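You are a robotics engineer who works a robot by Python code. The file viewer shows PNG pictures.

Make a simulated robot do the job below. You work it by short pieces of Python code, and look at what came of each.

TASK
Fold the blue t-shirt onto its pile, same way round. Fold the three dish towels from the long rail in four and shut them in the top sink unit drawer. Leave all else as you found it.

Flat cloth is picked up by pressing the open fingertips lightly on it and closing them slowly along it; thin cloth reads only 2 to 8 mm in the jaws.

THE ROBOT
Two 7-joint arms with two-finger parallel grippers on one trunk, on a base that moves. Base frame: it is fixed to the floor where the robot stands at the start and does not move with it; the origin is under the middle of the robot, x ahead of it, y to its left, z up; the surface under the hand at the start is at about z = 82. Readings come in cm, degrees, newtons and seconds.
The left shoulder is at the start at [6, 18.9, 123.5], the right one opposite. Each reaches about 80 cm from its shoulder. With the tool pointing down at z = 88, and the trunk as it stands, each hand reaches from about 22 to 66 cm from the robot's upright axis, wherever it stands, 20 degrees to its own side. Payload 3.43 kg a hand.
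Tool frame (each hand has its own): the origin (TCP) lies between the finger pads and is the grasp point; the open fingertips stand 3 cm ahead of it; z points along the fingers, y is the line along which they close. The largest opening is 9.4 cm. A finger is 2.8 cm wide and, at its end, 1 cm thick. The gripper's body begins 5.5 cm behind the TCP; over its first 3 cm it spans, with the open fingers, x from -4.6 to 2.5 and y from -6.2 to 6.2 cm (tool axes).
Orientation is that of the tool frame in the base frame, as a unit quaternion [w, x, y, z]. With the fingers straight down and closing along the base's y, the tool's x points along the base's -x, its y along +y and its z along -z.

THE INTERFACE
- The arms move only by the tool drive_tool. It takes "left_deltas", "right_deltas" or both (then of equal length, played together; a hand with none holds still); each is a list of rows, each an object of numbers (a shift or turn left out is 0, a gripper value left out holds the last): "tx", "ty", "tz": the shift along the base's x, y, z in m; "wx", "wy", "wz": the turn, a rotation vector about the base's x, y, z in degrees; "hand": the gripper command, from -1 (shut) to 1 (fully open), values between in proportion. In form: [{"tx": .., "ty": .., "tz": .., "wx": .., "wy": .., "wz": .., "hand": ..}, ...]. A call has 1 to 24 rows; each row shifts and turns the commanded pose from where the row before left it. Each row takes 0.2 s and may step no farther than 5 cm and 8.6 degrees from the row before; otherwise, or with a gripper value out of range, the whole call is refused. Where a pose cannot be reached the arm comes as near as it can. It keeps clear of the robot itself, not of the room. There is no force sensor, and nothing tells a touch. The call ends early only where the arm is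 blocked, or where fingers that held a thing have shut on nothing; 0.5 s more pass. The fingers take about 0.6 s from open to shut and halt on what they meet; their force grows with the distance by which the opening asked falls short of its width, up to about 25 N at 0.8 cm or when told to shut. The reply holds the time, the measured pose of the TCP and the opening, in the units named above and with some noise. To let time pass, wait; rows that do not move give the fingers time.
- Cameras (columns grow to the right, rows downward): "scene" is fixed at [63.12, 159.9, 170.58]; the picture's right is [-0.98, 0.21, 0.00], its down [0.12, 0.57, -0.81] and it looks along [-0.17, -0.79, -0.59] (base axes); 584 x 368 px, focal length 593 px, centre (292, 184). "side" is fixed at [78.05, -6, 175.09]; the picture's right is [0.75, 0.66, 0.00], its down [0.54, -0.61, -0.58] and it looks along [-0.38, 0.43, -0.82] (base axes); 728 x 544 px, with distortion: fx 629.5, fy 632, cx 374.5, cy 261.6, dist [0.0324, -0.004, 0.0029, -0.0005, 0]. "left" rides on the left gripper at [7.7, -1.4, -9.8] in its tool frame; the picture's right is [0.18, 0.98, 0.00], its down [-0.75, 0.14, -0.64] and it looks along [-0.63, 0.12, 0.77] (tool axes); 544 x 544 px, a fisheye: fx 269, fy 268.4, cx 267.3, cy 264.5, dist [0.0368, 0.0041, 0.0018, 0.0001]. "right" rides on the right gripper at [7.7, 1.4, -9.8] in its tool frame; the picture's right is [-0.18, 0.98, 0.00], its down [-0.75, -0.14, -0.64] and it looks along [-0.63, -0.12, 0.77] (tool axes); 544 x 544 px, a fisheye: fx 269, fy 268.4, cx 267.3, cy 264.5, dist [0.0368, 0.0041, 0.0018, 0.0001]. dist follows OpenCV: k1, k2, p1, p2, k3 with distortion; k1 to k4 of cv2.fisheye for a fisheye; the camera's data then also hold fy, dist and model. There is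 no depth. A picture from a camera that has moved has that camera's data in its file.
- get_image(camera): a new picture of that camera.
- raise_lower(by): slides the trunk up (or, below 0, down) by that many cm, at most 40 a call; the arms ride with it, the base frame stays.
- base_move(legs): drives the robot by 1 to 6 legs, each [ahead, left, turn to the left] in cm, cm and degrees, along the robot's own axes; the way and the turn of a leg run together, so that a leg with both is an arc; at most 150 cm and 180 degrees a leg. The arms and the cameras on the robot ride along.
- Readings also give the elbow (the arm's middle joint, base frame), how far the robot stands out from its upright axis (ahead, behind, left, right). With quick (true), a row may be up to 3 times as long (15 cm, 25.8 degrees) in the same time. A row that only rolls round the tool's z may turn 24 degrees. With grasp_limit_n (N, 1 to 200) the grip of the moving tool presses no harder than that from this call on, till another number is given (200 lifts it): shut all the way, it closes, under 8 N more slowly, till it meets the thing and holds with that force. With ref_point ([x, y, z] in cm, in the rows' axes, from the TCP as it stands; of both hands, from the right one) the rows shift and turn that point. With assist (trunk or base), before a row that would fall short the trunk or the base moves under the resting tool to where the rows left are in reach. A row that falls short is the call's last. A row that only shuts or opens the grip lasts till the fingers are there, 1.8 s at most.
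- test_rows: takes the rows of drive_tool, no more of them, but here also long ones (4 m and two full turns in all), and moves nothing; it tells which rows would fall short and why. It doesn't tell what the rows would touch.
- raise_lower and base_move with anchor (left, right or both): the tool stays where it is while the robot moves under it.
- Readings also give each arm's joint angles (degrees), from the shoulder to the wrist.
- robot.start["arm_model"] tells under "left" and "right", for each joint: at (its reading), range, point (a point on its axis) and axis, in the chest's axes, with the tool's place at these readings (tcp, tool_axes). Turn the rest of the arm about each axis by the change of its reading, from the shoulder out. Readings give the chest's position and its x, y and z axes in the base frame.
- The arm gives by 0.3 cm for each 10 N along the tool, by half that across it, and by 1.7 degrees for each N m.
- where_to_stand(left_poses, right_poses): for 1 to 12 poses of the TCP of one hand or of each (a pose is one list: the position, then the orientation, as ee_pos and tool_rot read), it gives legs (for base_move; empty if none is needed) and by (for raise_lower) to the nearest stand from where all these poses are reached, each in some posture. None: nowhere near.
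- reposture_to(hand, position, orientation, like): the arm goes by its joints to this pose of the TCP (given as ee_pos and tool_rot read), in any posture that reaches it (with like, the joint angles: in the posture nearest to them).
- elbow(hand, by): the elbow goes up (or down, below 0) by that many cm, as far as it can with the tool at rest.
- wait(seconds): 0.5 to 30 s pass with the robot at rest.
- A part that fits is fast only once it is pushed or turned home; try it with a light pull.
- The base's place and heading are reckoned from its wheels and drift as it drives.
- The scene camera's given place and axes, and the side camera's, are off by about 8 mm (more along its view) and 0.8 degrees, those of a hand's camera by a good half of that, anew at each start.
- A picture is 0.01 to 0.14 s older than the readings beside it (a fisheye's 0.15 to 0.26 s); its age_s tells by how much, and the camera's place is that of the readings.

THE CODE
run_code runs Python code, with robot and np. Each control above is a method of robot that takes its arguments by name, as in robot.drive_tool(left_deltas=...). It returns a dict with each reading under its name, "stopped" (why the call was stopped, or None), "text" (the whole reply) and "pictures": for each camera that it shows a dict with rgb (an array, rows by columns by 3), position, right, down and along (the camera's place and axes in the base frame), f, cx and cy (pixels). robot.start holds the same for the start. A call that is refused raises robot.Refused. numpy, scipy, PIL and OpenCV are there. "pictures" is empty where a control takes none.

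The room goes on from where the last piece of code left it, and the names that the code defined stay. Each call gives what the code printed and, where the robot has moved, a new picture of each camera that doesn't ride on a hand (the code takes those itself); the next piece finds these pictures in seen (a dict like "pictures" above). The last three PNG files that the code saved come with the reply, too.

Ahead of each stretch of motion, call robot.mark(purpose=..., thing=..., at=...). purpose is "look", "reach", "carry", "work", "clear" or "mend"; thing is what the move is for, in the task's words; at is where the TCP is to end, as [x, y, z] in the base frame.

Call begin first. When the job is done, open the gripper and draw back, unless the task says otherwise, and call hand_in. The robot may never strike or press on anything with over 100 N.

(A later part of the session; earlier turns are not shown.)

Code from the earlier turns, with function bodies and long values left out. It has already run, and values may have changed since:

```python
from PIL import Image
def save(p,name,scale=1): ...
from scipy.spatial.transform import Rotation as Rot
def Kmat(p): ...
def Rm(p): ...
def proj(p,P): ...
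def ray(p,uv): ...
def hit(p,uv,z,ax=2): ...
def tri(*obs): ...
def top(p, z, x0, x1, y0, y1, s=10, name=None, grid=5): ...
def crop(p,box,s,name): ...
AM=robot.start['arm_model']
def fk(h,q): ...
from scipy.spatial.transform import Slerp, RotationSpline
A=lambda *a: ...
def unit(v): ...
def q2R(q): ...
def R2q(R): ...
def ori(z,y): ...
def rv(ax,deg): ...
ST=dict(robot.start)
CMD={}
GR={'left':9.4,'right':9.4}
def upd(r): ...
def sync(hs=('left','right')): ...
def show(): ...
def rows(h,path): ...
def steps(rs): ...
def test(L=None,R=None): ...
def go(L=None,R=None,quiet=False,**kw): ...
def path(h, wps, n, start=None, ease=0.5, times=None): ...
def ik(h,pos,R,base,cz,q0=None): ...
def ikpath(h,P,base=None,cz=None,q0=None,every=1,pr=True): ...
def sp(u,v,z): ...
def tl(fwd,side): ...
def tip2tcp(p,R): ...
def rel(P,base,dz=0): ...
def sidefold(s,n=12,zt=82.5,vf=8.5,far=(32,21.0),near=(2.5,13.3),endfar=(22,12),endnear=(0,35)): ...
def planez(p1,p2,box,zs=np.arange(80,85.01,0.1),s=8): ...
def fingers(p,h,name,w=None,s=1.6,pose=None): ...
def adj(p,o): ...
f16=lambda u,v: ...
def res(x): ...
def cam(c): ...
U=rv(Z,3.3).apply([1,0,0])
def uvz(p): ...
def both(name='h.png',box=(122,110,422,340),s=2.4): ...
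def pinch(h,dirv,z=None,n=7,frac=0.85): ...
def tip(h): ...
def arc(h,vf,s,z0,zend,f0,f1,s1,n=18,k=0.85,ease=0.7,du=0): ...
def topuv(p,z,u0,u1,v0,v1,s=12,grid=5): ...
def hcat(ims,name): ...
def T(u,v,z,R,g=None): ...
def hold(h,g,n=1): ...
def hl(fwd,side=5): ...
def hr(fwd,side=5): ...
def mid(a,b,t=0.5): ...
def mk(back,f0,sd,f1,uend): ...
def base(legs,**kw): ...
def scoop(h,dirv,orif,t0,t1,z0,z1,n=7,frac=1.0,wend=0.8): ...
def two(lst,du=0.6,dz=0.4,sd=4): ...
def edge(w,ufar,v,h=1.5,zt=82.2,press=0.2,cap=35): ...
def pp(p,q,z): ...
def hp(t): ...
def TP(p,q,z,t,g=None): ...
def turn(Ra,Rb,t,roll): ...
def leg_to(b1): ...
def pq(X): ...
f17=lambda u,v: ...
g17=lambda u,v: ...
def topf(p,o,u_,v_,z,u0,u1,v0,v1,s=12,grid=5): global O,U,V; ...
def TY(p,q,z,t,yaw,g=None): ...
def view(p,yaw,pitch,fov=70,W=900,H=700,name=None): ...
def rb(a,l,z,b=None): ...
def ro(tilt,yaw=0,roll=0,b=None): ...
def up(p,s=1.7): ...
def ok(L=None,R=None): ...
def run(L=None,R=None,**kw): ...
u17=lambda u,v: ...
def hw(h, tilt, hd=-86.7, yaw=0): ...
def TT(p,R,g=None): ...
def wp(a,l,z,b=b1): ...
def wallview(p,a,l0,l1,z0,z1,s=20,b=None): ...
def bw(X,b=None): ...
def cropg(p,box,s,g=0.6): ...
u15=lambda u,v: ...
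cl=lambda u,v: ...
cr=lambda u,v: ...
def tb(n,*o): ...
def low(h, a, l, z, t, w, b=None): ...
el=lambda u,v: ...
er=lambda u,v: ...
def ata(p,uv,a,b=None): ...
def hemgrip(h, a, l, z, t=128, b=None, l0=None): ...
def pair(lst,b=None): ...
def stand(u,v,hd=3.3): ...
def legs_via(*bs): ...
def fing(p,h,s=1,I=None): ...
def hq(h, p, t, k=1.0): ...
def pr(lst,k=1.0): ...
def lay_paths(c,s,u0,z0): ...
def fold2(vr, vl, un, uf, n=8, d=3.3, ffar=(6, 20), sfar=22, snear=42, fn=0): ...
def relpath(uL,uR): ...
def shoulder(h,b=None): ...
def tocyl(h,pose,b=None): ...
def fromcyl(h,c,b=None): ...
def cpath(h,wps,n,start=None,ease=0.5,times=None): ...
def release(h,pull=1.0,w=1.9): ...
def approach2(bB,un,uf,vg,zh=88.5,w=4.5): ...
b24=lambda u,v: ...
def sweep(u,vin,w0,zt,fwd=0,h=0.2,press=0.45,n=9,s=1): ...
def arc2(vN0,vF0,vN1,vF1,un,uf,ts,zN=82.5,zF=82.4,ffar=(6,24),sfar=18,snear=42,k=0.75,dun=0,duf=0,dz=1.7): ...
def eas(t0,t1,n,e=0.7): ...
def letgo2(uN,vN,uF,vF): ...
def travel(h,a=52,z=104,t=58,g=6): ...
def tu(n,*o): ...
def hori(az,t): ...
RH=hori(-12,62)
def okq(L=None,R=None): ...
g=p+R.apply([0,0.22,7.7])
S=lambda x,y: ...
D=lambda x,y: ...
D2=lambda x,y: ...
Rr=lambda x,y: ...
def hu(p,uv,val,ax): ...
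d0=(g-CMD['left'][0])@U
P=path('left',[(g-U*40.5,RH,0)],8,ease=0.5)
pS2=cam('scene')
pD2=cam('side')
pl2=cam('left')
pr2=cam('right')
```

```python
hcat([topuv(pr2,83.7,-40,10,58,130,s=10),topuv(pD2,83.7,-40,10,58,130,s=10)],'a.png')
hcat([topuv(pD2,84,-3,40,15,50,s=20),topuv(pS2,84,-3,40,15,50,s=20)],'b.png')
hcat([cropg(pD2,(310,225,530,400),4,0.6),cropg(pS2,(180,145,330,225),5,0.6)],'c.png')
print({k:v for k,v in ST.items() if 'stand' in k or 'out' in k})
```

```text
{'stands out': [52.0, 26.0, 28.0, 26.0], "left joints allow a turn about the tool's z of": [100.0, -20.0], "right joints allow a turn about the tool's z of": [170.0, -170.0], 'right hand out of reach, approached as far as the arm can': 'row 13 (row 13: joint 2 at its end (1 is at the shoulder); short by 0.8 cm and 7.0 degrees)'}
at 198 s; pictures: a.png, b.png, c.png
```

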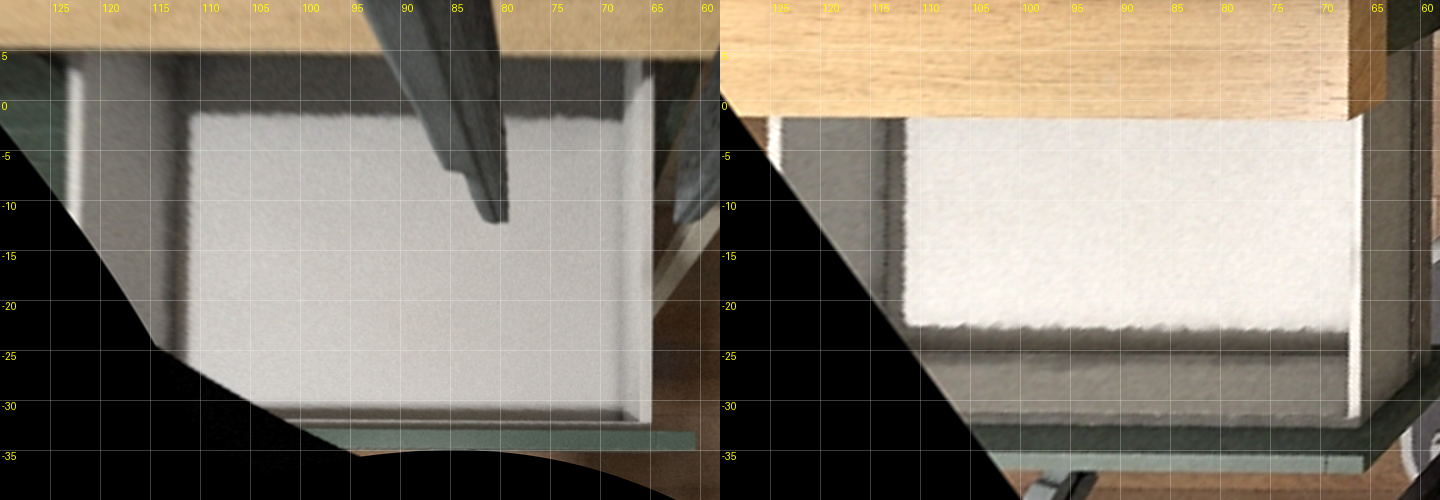

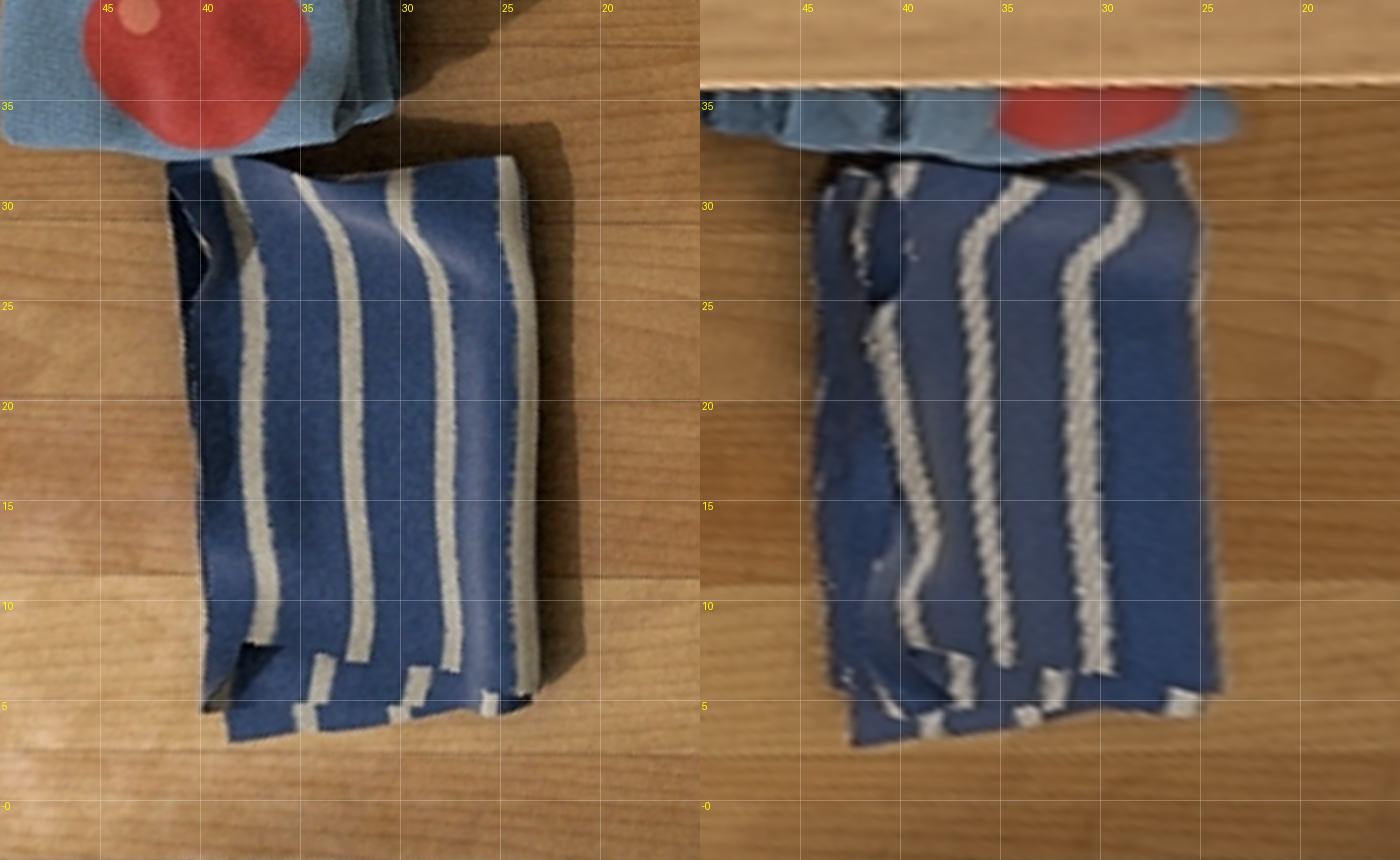

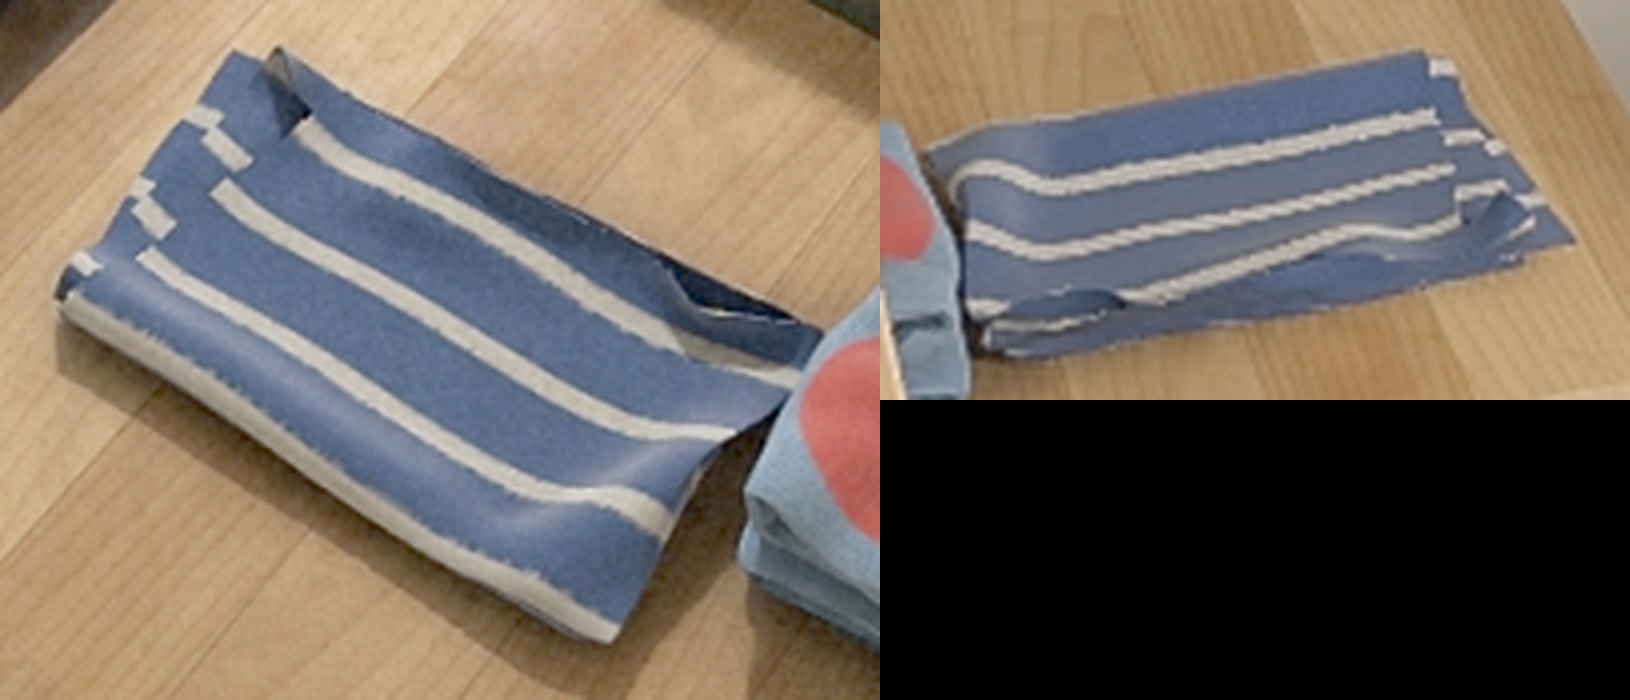

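```python
un,uf=9.0,27.8
bP=stand(-24,25)
vg=22+ (4.0-0.7)/2
hL,hR=rel([T(un,vg,91,tl(0,0),4.7),T(uf,vg,91,tl(8,0),4.7)],bP)
p,R=CMD['left']; zt=R.as_matrix()[:,2]
P0=[(p,R,2.4),(p-zt*0.5,R,3.6),(p-zt*2.2,R,3.8),(p-zt*4.4,R,3.8)]
print(ok(P0))
c0=tocyl('left',P0[-1]); c1=tocyl('left',hL); print(c0,c1)
print(ST['left_joint angles'])
best=[]
for dz in (6,9,12):
  for dr in (0,2,5):
    for fs in (0,):
        c=c0.copy(); c[2]+=dz; c[1]+=dr; c[3]-=8; c[4]=c0[4]*0.4
        c2=(c+c1)/2; c2[4]=0; c2[2]+=1
        PL=P0+cpath('left',[(*fromcyl('left',c),4),(*fromcyl('left',c2),4.4),hL],20,start=P0[-1],ease=0.2)
        tips=uvz([x[0]+3*x[1].as_matrix()[:,2] for x in PL])
        low_=tips[tips[:,2]<88.5]
        print(dz,dr,okq(PL),np.round(steps(rows('left',PL)),1),'max u while low',low_[4:,0].max().round(1))
```

```text
True
[-51.13  12.26  92.79  55.76  33.45 -63.74] [-36.6   33.88 114.5    0.     0.    36.6 ]
[-43.5, 58.6, 82.1, 59.0, 27.5, -79.2, -74.1]
6 0 False [ 2.2 11.1] max u while low -43.7
6 2 False [ 2.3 11.1] max u while low -43.4
6 5 False [ 2.9 11.1] max u while low -42.8
9 0 False [ 2.7 11.1] max u while low -43.7
9 2 False [ 2.8 11.1] max u while low -43.4
9 5 False [ 3.3 11.1] max u while low -42.8
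12 0 False [ 3.5 11.1] max u while low -43.7
12 2 False [ 3.6 11.1] max u while low -43.4
12 5 False [ 4.  11.1] max u while low -42.8
at 198 s; pictures: scene, side
```

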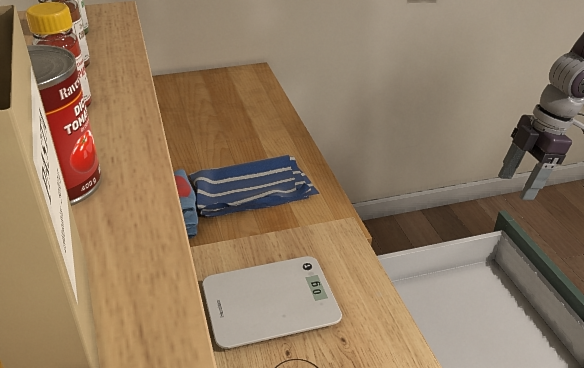

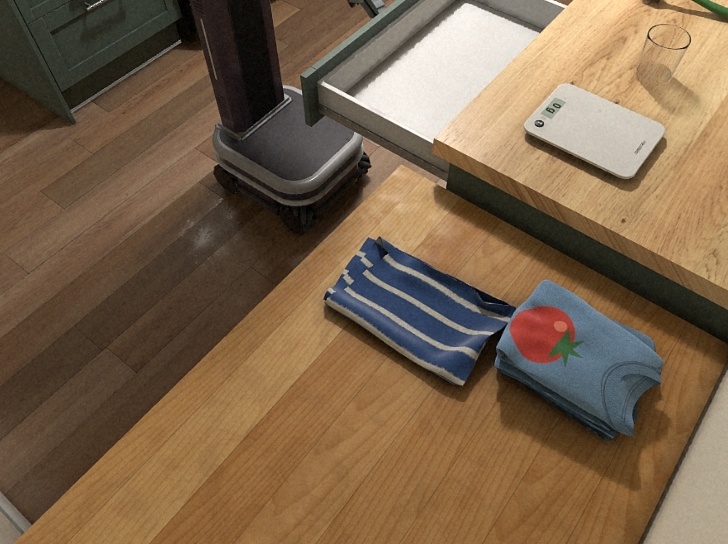

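```python
def resample(P,start,n,ease=0.3):
    # re-time a dense path by step size
    Q=[start]+list(P); d=[max(np.linalg.norm(A(Q[i+1][0])-Q[i][0])/5,np.degrees((Q[i+1][1]*Q[i][1].inv()).magnitude())/8.6,1e-4) for i in range(len(P))]
    T_=np.r_[0,np.cumsum(d)]; tot=T_[-1]; T_/=tot
    s=np.arange(1,n+1)/n; s=np.clip(s-ease*np.sin(2*np.pi*s)/(2*np.pi),0,1)
    pp=np.array([np.interp(s,T_,[q[0][k] for q in Q]) for k in range(3)]).T; rr=Slerp(T_,Rot.concatenate([q[1] for q in Q]))(s)
    G=[]; 
    for q in Q: G.append(q[2] if q[2] is not None else (G[-1] if G else None))
    gg=[None]*n if all(q[2] is None for q in P) else np.interp(s,T_,[x if x is not None else [y for y in G if y is not None][0] for x in G])
    return [(pp[i],rr[i],gg[i]) for i in range(n)]
hL,hR=rel([T(un,vg,91,tl(0,0),4.7),T(uf,vg,91,tl(8,0),4.7)],bP)
for dz in (6,10):
  for dr in (1,5):
    for k in (0.35,0.5,0.65):
        c=c0.copy(); c[2]+=dz; c[1]+=dr; c[3]-=6; c[4]=c0[4]*0.6
        c2=c+(c1-c)*k; c2[4]=0
        D_=cpath('left',[(*fromcyl('left',c),4),(*fromcyl('left',c2),4.4),hL],200,start=P0[-1],ease=0)
        PL=P0[1::2]+resample(D_,P0[-1],22,0.0)
        tips=uvz([x[0]+3*x[1].as_matrix()[:,2] for x in D_])
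        low_=tips[tips[:,2]<89]
        print(dz,dr,k,okq(PL),np.round(steps(rows('left',PL)),1),'max u while low',low_[4:,0].max().round(1))
```

```text
6 1 0.35 False [3.9 6.5] max u while low -43.0
6 1 0.5 False [3.9 6.4] max u while low -43.0
6 1 0.65 False [3.9 6.4] max u while low -42.9
6 5 0.35 False [3.9 6.5] max u while low -42.2
6 5 0.5 False [3.9 6.4] max u while low -42.2
6 5 0.65 False [3.9 6.4] max u while low -42.2
10 1 0.35 False [3.9 6.5] max u while low -43.0
10 1 0.5 False [3.9 6.5] max u while low -43.0
10 1 0.65 False [3.9 6.4] max u while low -42.9
10 5 0.35 False [3.9 6.6] max u while low -42.2
10 5 0.5 False [3.9 6.5] max u while low -42.2
10 5 0.65 False [3.9 6.5] max u while low -42.2
at 198 s; pictures: scene, side
```

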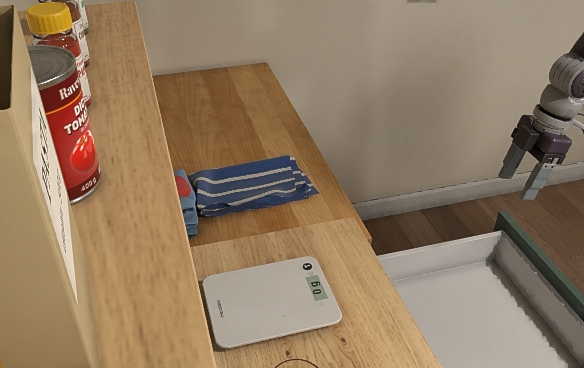

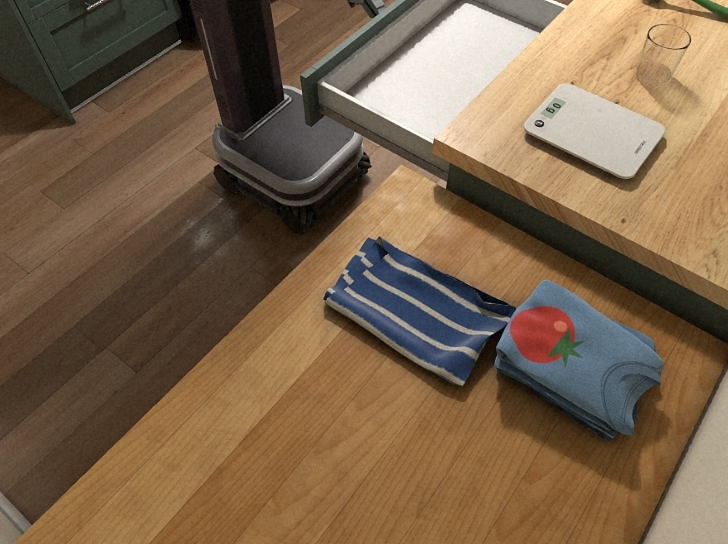

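```python
ok(PL); _=ikpath('left',PL,every=2)
print(ST.get('left_elbow'),[k for k in ST])
```

```text
NOT OK [[3.9 6.5]] left hand would fall short: row 3, 4, 5, 6, 7, 8, 9, 10, 11, 12, 13, 14, 15, 16, 17, 18, 19, 20, 21, 22, 23, 24 (row 3: the arm would meet the robot's body; short by 1.8 cm and 2.0 degrees; another posture of the arm reaches the last pose; with assist the robot looks for a place from which the rows are in reach)
l 0 [-15.8 101.5  81.3] q [-43.  58.  82.  59.  27. -79. -74.] e 0.00 elb [-29. 100. 118.] wr [-34. 104.  91.]
l 2 [-18.8  99.5  86. ] q [-51.  42.  86.  74.  29. -78. -70.] e 0.00 elb [-31.  98. 123.] wr [-36. 103.  97.]
l 4 [-18.5  94.3  90.6] q [-51.  26.  79.  90.  21. -65. -73.] e 0.00 elb [-31.  98. 130.] wr [-33. 101. 103.]
l 6 [-18.7  91.9  90.9] q [-50.  22.  74.  92.  15. -50. -64.] e 0.00 elb [-31.  98. 133.] wr [-31.  99. 106.]
l 8 [-18.8  91.3  90.8] q [-48.  21.  71.  93.  11. -41. -52.] e 0.00 elb [-30.  99. 134.] wr [-29.  98. 107.]
l 10 [-18.9  91.3  90.5] q [-47.  20.  69.  92.   8. -33. -39.] e 0.00 elb [-30.  99. 135.] wr [-28.  97. 108.]
l 12 [-18.9  91.6  90.4] q [-45.  20.  67.  92.   5. -27. -26.] e 0.00 elb [-29. 100. 136.] wr [-26.  97. 109.]
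l 14 [-18.7  92.   90.4] q [-43.  21.  65.  92.   2. -20. -12.] e 0.00 elb [-29. 100. 136.] wr [-25.  97. 109.]
l 16 [-18.4  92.7  90.8] q [-42.  21.  62.  91.  -0. -13.   0.] e 0.00 elb [-28. 100. 137.] wr [-23.  97. 110.]
l 18 [-17.9  93.4  91.5] q [-40.  22.  59.  91.  -1.  -4.  12.] e 0.00 elb [-28. 101. 138.] wr [-22.  96. 111.]
l 20 [-17.5  94.2  92.4] q [-39.  20.  59.  88.   1.   5.  20.] e 0.00 elb [-28. 101. 138.] wr [-20.  96. 113.]
l 22 [-17.1  95.   93.4] q [-37.  21.  55.  87.   0.  14.  31.] e 0.00 elb [-27. 102. 139.] wr [-18.  96. 114.]
l 23 [-16.9  95.4  94. ] q [-37.  22.  54.  86.   0.  18.  36.] e 0.00 elb [-27. 102. 139.] wr [-17.  95. 115.]
[-28.69, 100.29, 117.39] ['stopped', 'text', 'clock', 'left_ee_pos', 'left_tool_rot', 'left_gripper_width', 'left_joint angles', 'left_elbow', 'right_ee_pos', 'right_tool_rot', 'right_gripper_width', 'right_joint angles', 'right_elbow', 'trunk travel left (down, up)', 'robot x, y, heading', 'stands out', 'chest position', 'chest axes', 'pictures', 'arm_model', "left joints allow a turn about the tool's z of", "right joints allow a turn about the tool's z of", 'right hand out of reach, approached as far as the arm can', 'cut short']
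at 198 s; pictures: scene, side
```

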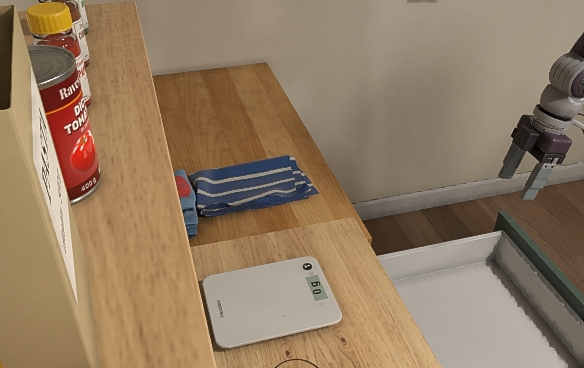

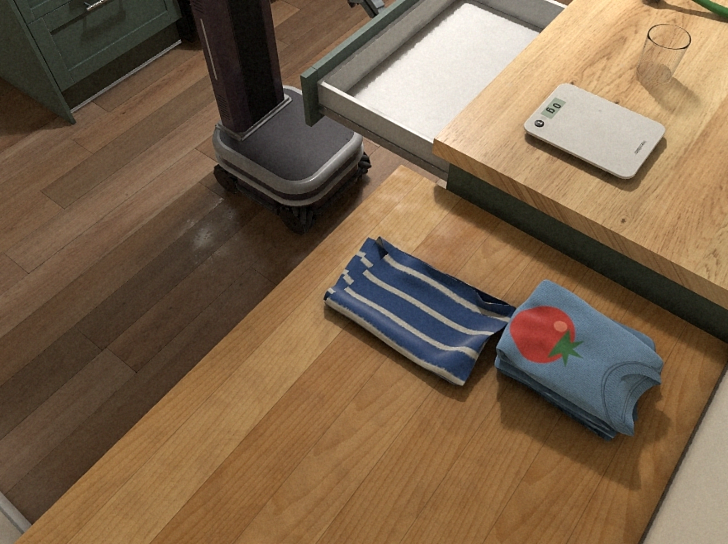

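```python
print(uvz(P0[-1][0]+3*zt))
def corners(P):
    out=[]
    for p,R,g_ in P:
        w=(g_ if g_ is not None else 4)/2+1
        pts=[[x,y,3] for x in(-1.4,1.4) for y in(-w,w)]+[[x,y,z] for x in(-4.6,2.5) for y in(-6.2,6.2) for z in(-5.5,-8.5)]+[[9.5,y,-8.3] for y in(-3,3)]
        out.append(uvz(A(p)+R.apply(pts)))
    return np.array(out)
for t1,z1 in ((40,84),(30,85),(45,83)):
  for k in (0.3,0.5):
    W1=T(-42.8,100,z1,hori(-20,t1),3.8)
    c=tocyl('left',W1); c2=c+(c1-c)*k; c2[4]=0; c2[2]+=3
    D_=path('left',[W1],60,start=P0[-1],ease=0)+cpath('left',[(*fromcyl('left',c2),4.4),hL],140,start=W1,ease=0)
    PL=[P0[0],P0[1],P0[2]]+resample([P0[3]]+D_,P0[2],21,0.1)
    C=corners(PL[3:]).reshape(-1,3)
    print(t1,z1,k,ok(PL),np.round(steps(rows('left',PL)),1),'max u low',C[C[:,2]<87.5][:,0].max().round(1),C[C[:,2]<82][:,0].max().round(1))
```

```text
[-42.33  97.    81.76]
40 84 0.3 True [2.4 6.9] max u low -40.0 -43.6
40 84 0.5 True [2.4 6.9] max u low -40.0 -43.6
30 85 0.3 True [2.3 7.1] max u low -40.1 -43.6
30 85 0.5 True [2.3 7.1] max u low -40.1 -43.6
45 83 0.3 True [2.4 6.8] max u low -40.0 -43.6
45 83 0.5 True [2.4 6.8] max u low -39.7 -43.6
at 198 s; pictures: scene, side
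```

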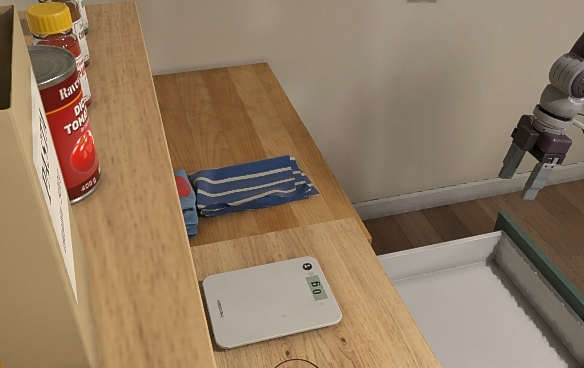

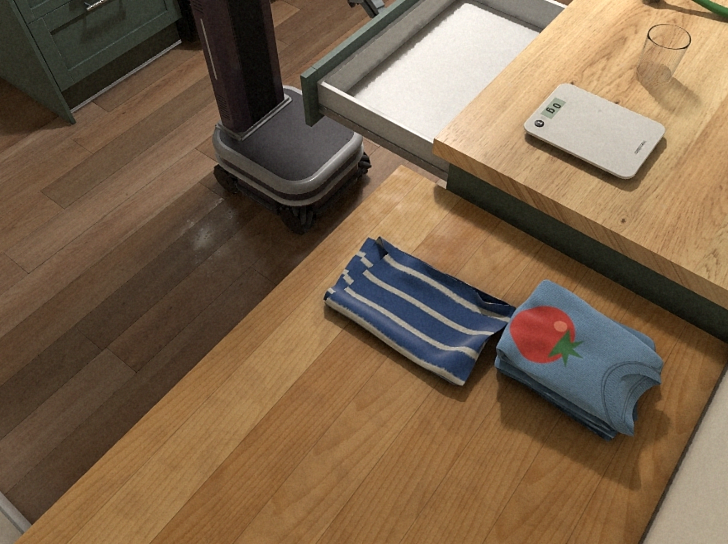

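```python
t1,z1,k=40,84,0.4
W1=T(-42.8,100,z1,hori(-20,t1),3.8)
c=tocyl('left',W1); c2=c+(c1-c)*k; c2[4]=0; c2[2]+=3
D_=path('left',[W1],60,start=P0[-1],ease=0)+cpath('left',[(*fromcyl('left',c2),4.4),hL],140,start=W1,ease=0)
PL=[P0[0],P0[1],P0[2]]+resample([P0[3]]+D_,P0[2],21,0.2)
PR=hold('right',None,8)+path('right',[hR],16)
robot.mark(purpose='clear',thing='top sink unit drawer',at=list(map(float,hL[0])))
run(PL,PR,grasp_limit_n=200)
robot.mark(purpose='reach',thing='blue striped dish towel',at=list(map(float,T(uf,vg,91,tl(8,0))[0])))
base(legs_via(stand(-64,42),bP))
print(uvz(tip('left')),uvz(tip('right')))
l,r=cam('left'),cam('right'); pD3=cam('side')
hcat([topuv(l,84,0,36,14,44,s=18),topuv(r,84,0,36,14,44,s=18),topuv(pD3,84,0,36,14,44,s=18)],'a.png')
hcat([up(l,1.5),up(r,1.5)],'h.png')
```

```text
left [-16.92  95.44  93.96] err [-0.04  0.04 -0.04] 0.2° z [-0. -0. -1.] y [-0.07  1.    0.  ] w 4.79 q [-37.2, 39.4, 20.8, 110.9, -0.1, 8.8, 37.4]
right [ 1.48 96.6  93.95] err [ 0.02 -0.02 -0.02] 0.3° z [ 0.14  0.01 -0.99] y [-0.07  1.    0.  ] w 4.76 q [-22.7, 64.9, -9.2, 95.4, -8.1, 21.7, 29.9]
base [-49.9, 94.56, 3.8] chest z 123.55 t 204.8 stopped None
left [38.21 32.03 93.98] err [0. 0. 0.] 0.0° z [-0. -0. -1.] y [-0.06  1.    0.  ] w 4.79 q [-37.1, 32.6, 33.1, 102.8, 0.0, 11.4, 37.1]
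right [56.54 32.94 93.94] err [0. 0. 0.] 0.0° z [ 0.14  0.01 -0.99] y [-0.06  1.    0.  ] w 4.76 q [-22.7, 65.6, -10.5, 96.1, -8.1, 21.6, 30.0]
base [5.09, 31.2, 3.1] chest z 123.61 t 211.3 stopped None
[ 8.32 24.39 90.98] [27.09 24.25 90.97]
at 211 s; pictures: scene, side, a.png, h.png
```

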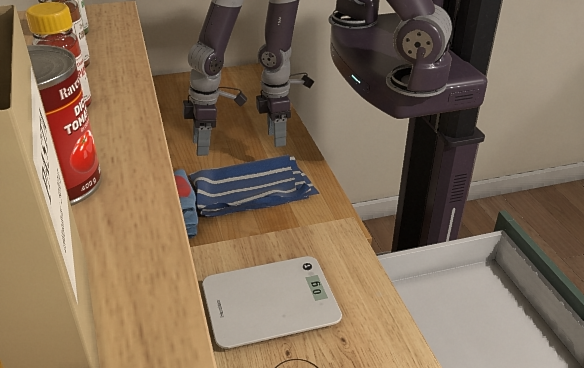

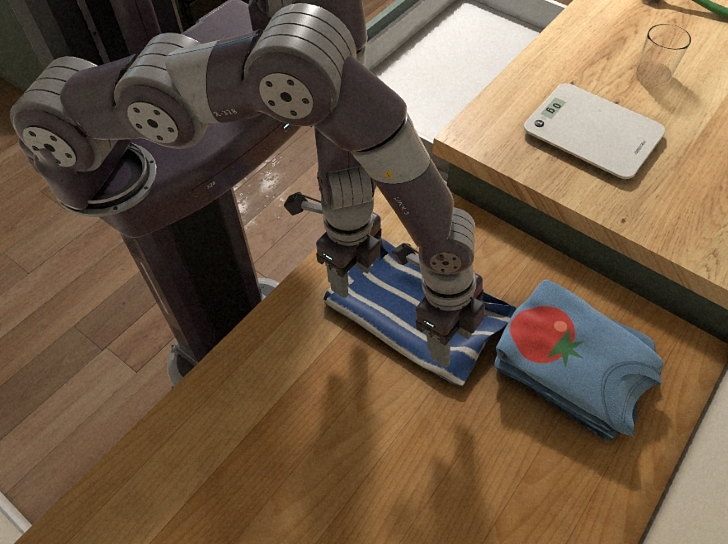

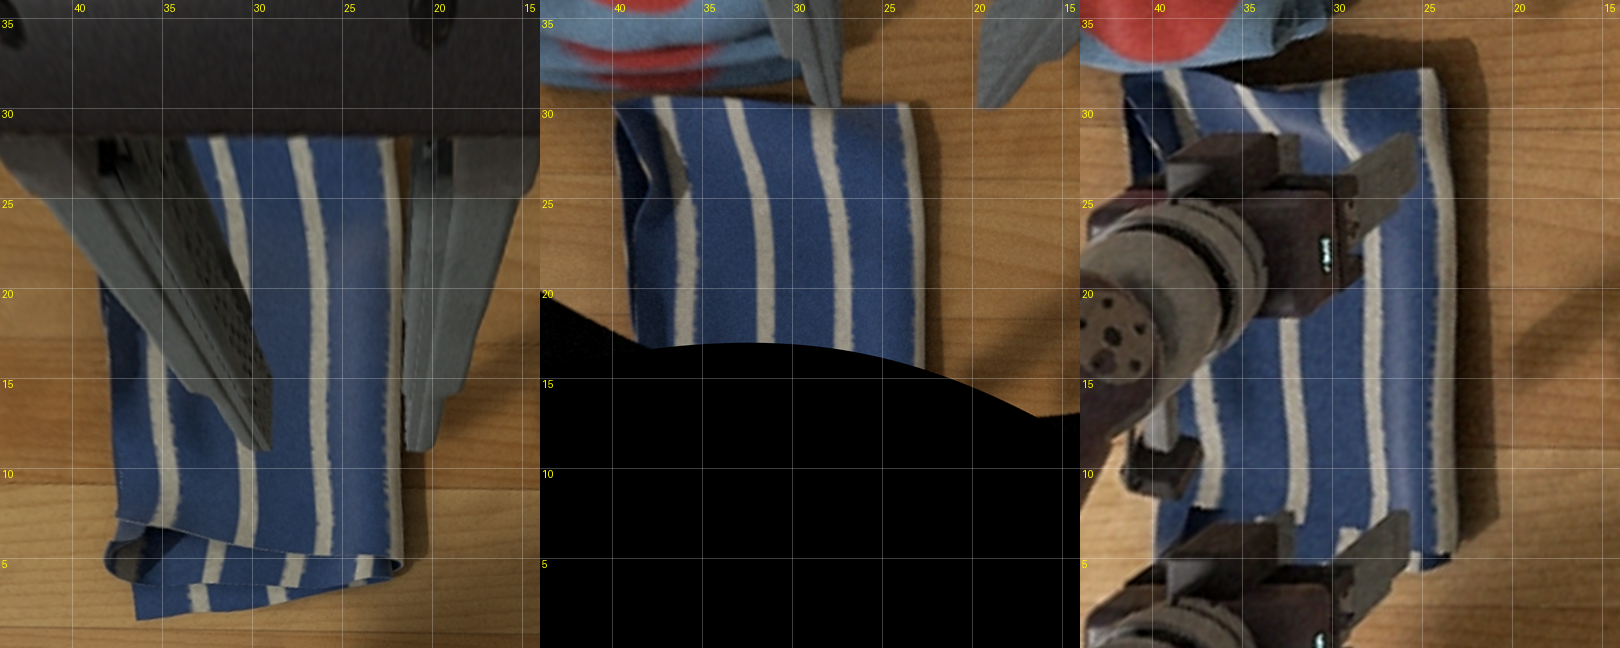

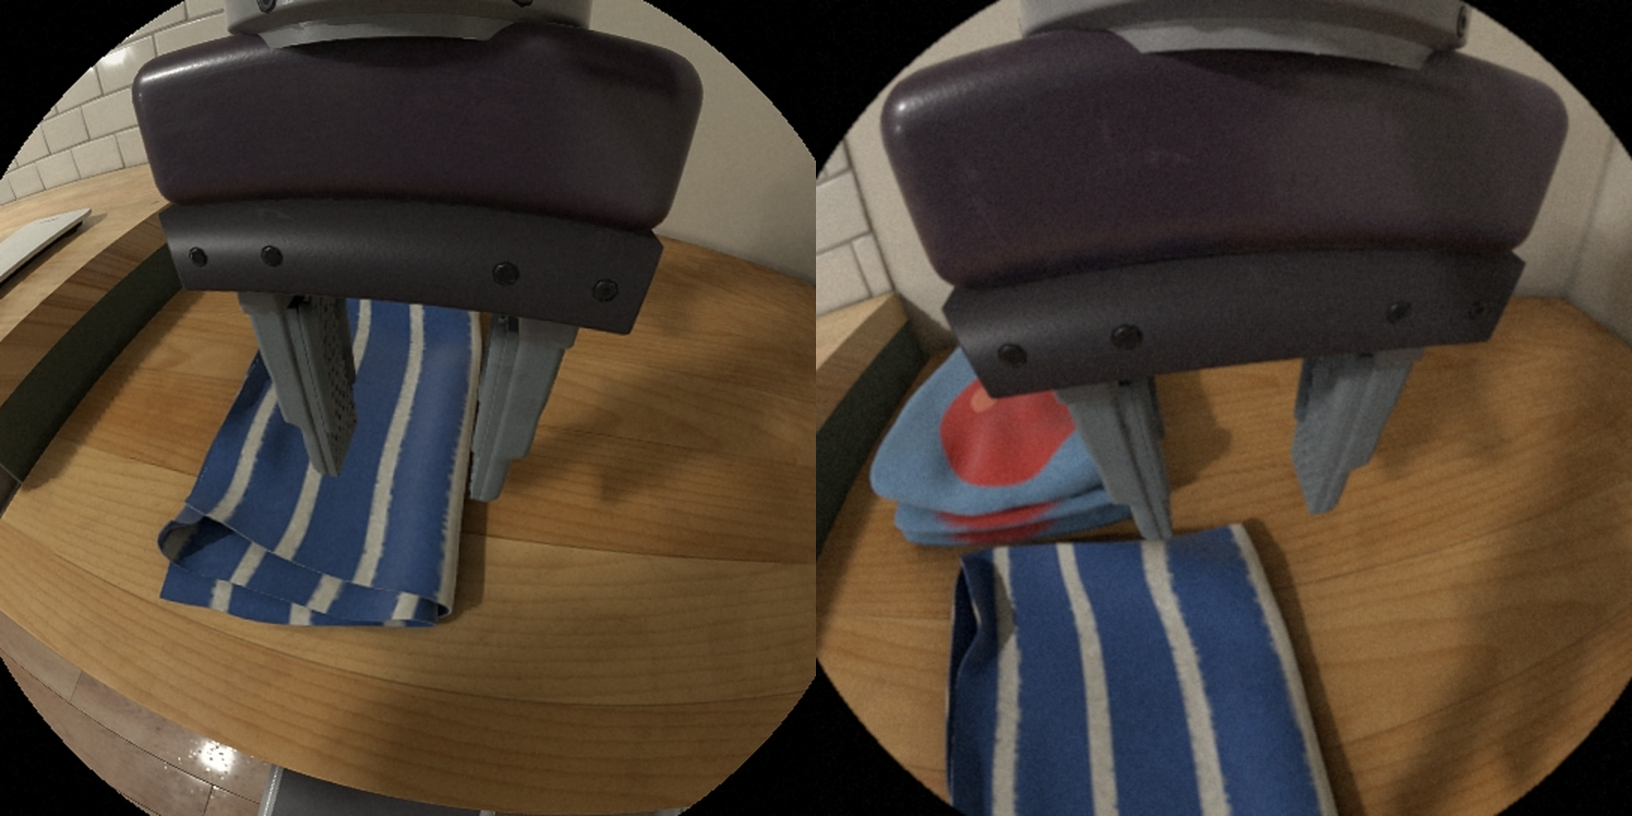

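```python
def upc(p,box,s,g=0.6):
    im=(255*(p['rgb'][::-1,::-1]/255.)**g).astype(np.uint8); I=Image.fromarray(im).crop(box); return I.resize((int(I.width*s),int(I.height*s)),Image.LANCZOS)
upc(l,(90,280,330,440),6).save('a.png')
upc(r,(60,340,360,544),5).save('b.png')
```

```text
at 211 s; pictures: a.png, b.png
```

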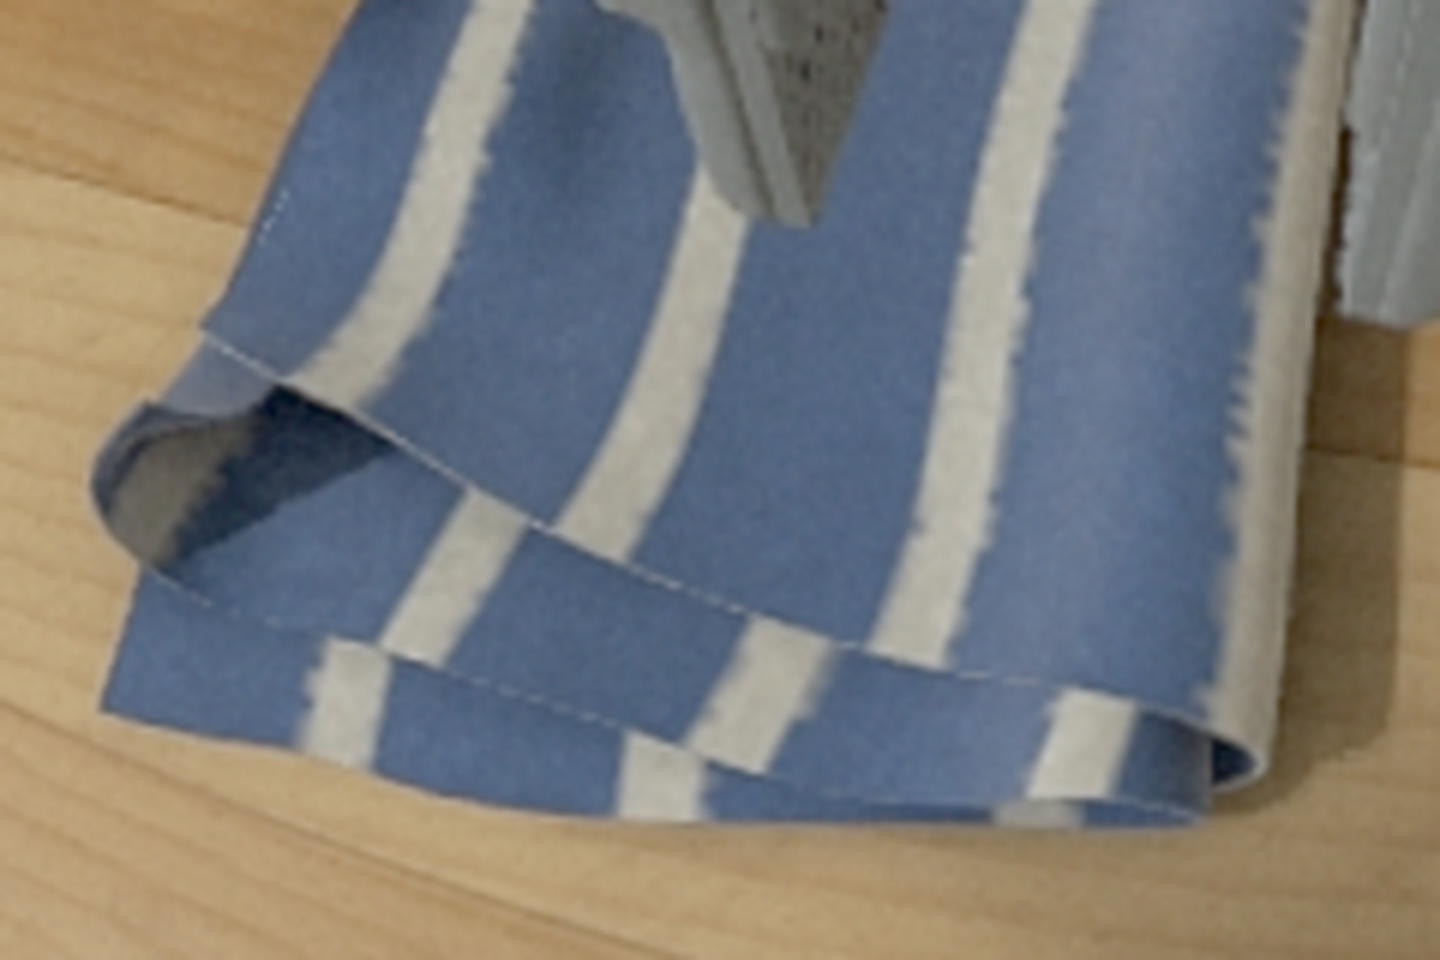

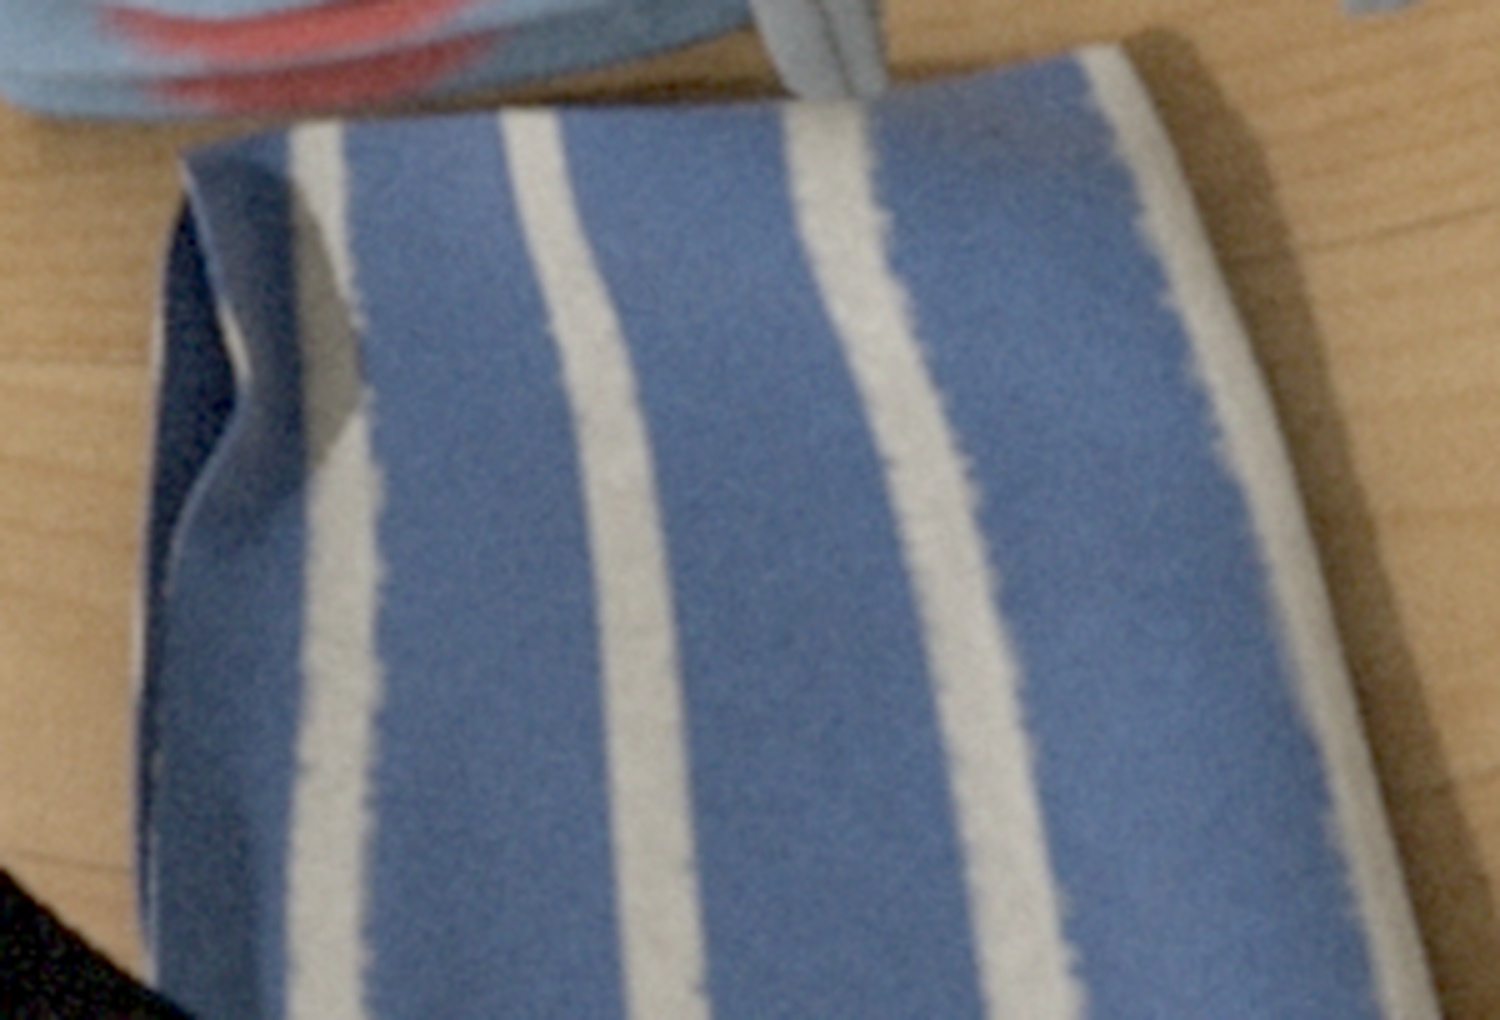

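```python
def spine(u,vin,w0,zt,fwd=0,h=0.35,press=0.45,n=8,s=1):
    out=[]
    for w in [w0]+list(np.linspace(w0,1.4,n+1)[1:])+[0,0,0]:
        we=max(w,0.6); ln=np.degrees(np.arcsin(h/(we+1)))
        out.append(T(u,vin-s*we/2,zt+(we/2+1)*np.sin(np.radians(ln))-press,tl(fwd,s*ln),w))
    return out
un,uf=8.2,26.6
SL=spine(un,25.6,4.7,82.3); SR=spine(uf,26.6,4.7,82.05,8)
PL=path('left',[SL[0]],7,ease=0.6)+SL; PR=path('right',[SR[0]],7,ease=0.6)+SR
print(ok(PL,PR))
# reach in the drawer, chest 127
bD=stand(-56.5,71)
for h,u,f in(('left',-23.3,0),('right',-4.9,8)):
    ikpath(h,[T(u,68,95,tl(f,0)),T(u,73,86,tl(f,-12)),T(u,79,78,tl(f+6*(h=='right'),-25)),T(u,83,80,tl(f+6*(h=='right'),-25))],base=bD,cz=127)
```

```text
True
l 0 [ 4.1 73.7 98. ] q [-39.  34.  31. 100.   0.  15.  38.] e 0.00 elb [ -4.  80. 144.] wr [  4.  74. 119.]
l 1 [ 3.8 79.4 88.9] q [-24.  56.  20. 110. -45. -16.  68.] e 0.00 elb [  3.  84. 136.] wr [  4.  84. 109.]
l 2 [ 3.4 86.  80.7] q [ -2.  74.  22.  99. -61. -29.  59.] e 0.00 elb [  6.  95. 126.] wr [ 3. 95. 99.]
l 3 [ 3.2 90.  82.7] q [  6.  71.  21. 102. -68. -27.  58.] e 0.00 elb [  6.  99. 128.] wr [  3.  99. 101.]
r 0 [22.1 74.8 98. ] q [-21.  65. -11.  97.  -8.  22.  27.] e 0.00 elb [  4.  68. 140.] wr [ 19.  75. 118.]
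r 1 [21.8 80.4 88.9] q [-31.  85. -12.  73. -25.  35.  52.] e 0.00 elb [  4.  74. 129.] wr [ 19.  84. 109.]
r 2 [21.1 87.  80.6] q [-42. 111. -12.  36. -34.  54.  61.] e 2.16 elb [ -1.  78. 116.] wr [14. 93. 99.]
r 3 [20.8 91.  82.6] q [-45. 107. -12.  38. -33.  54.  62.] e 3.70 elb [ -2.  79. 118.] wr [ 13.  96. 102.]
at 211 s; pictures: scene, side
```

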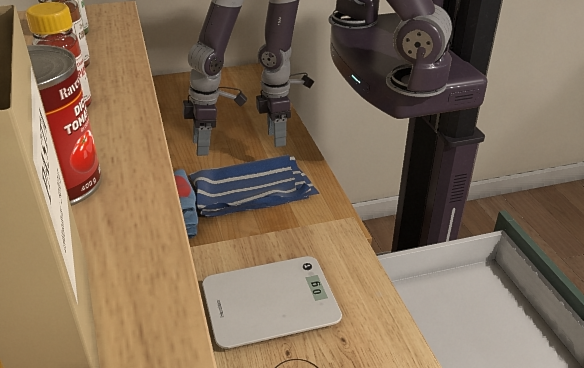

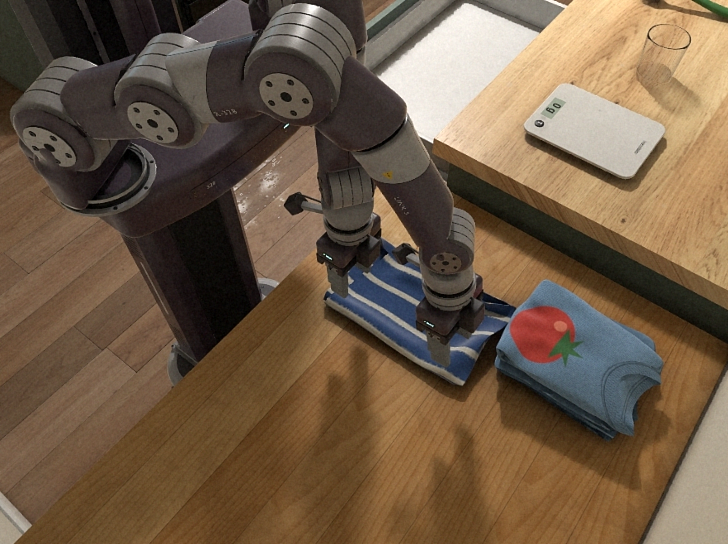

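```python
robot.mark(purpose='reach',thing='blue striped dish towel',at=list(map(float,SR[-1][0])))
run(PL,PR)
l,r=cam('left'),cam('right'); hcat([upc(l,(70,180,400,450),2.4),upc(r,(70,230,400,500),2.4)],'h.png')
```

```text
left [38.14 31.76 85.49] err [ 0.07 -0.51  0.43] 1.1° z [-0.01  0.2  -0.98] y [-0.06  0.98  0.2 ] w 1.36 q [-42.5, 40.7, 53.9, 71.1, -22.1, 23.5, 63.7]
right [55.79 34.06 85.07] err [-0.17 -0.25  0.29] 0.2° z [ 0.13  0.22 -0.97] y [-0.06  0.97  0.22] w 0.71 q [-19.3, 76.8, -5.9, 89.5, 48.9, 11.8, -27.4]
base [5.09, 31.18, 3.1] chest z 123.64 t 215.6 stopped None
at 216 s; pictures: scene, side, h.png
```

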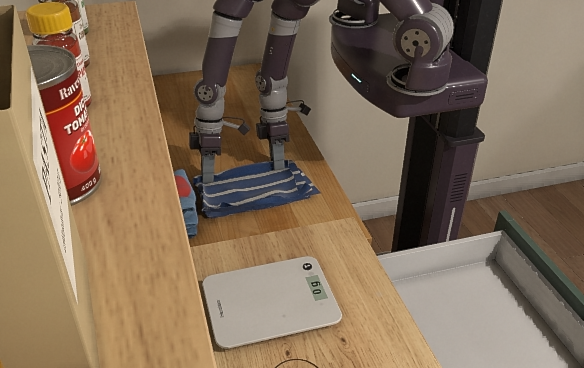

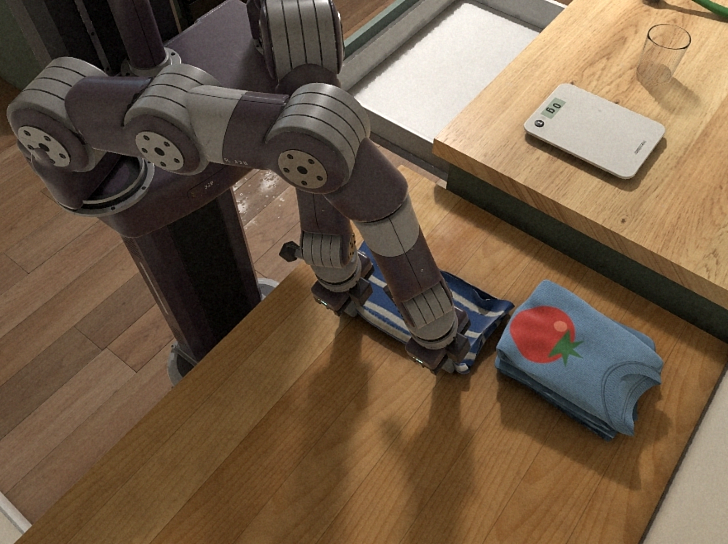

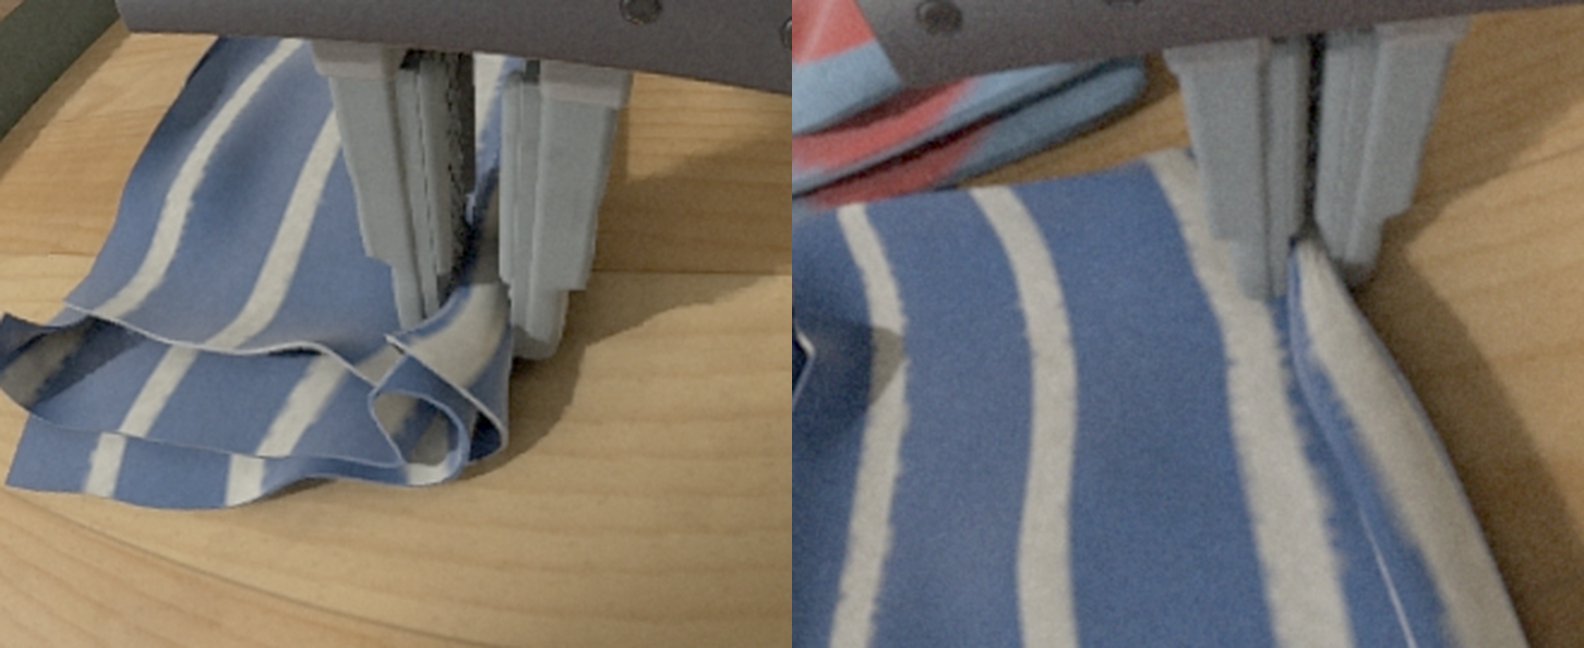

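```python
PL=[T(un,25.3,82.6,tl(0,12.6)),T(un,25.3,83.0,tl(0,12.6))]; PR=[T(uf,26.3,82.35,tl(8,12.6)),T(uf,26.3,82.75,tl(8,12.6))]
PL+=path('left',[T(un-1.2,25,87,tl(0,10)),T(un-2.0,23,92,tl(0,5))],8,start=PL[-1],ease=0.4)
PR+=path('right',[T(uf-1.2,25.7,86.8,tl(8,10)),T(uf-2.0,23.3,91.8,tl(8,5))],8,start=PR[-1],ease=0.4)
robot.mark(purpose='carry',thing='blue striped dish towel',at=list(map(float,PR[-1][0])))
run(PL,PR)
l,r=cam('left'),cam('right'); hcat([upc(l,(70,180,400,500),2.4),upc(r,(70,224,400,544),2.4)],'h.png')
```

```text
left [36.15 30.27 95.04] err [-0.03  0.01  0.05] 0.2° z [-0.01  0.09 -1.  ] y [-0.06  0.99  0.09] w 1.33 q [-43.9, 20.6, 51.9, 88.5, -9.0, 22.7, 52.4]
right [54.12 31.57 94.8 ] err [ 0.   -0.02  0.04] 0.1° z [ 0.13  0.1  -0.99] y [-0.06  0.99  0.09] w 0.37 q [-20.2, 60.4, -8.8, 105.6, 8.3, 13.7, 12.6]
base [5.1, 31.19, 3.1] chest z 123.63 t 218.1 stopped None
at 218 s; pictures: scene, side, h.png
```

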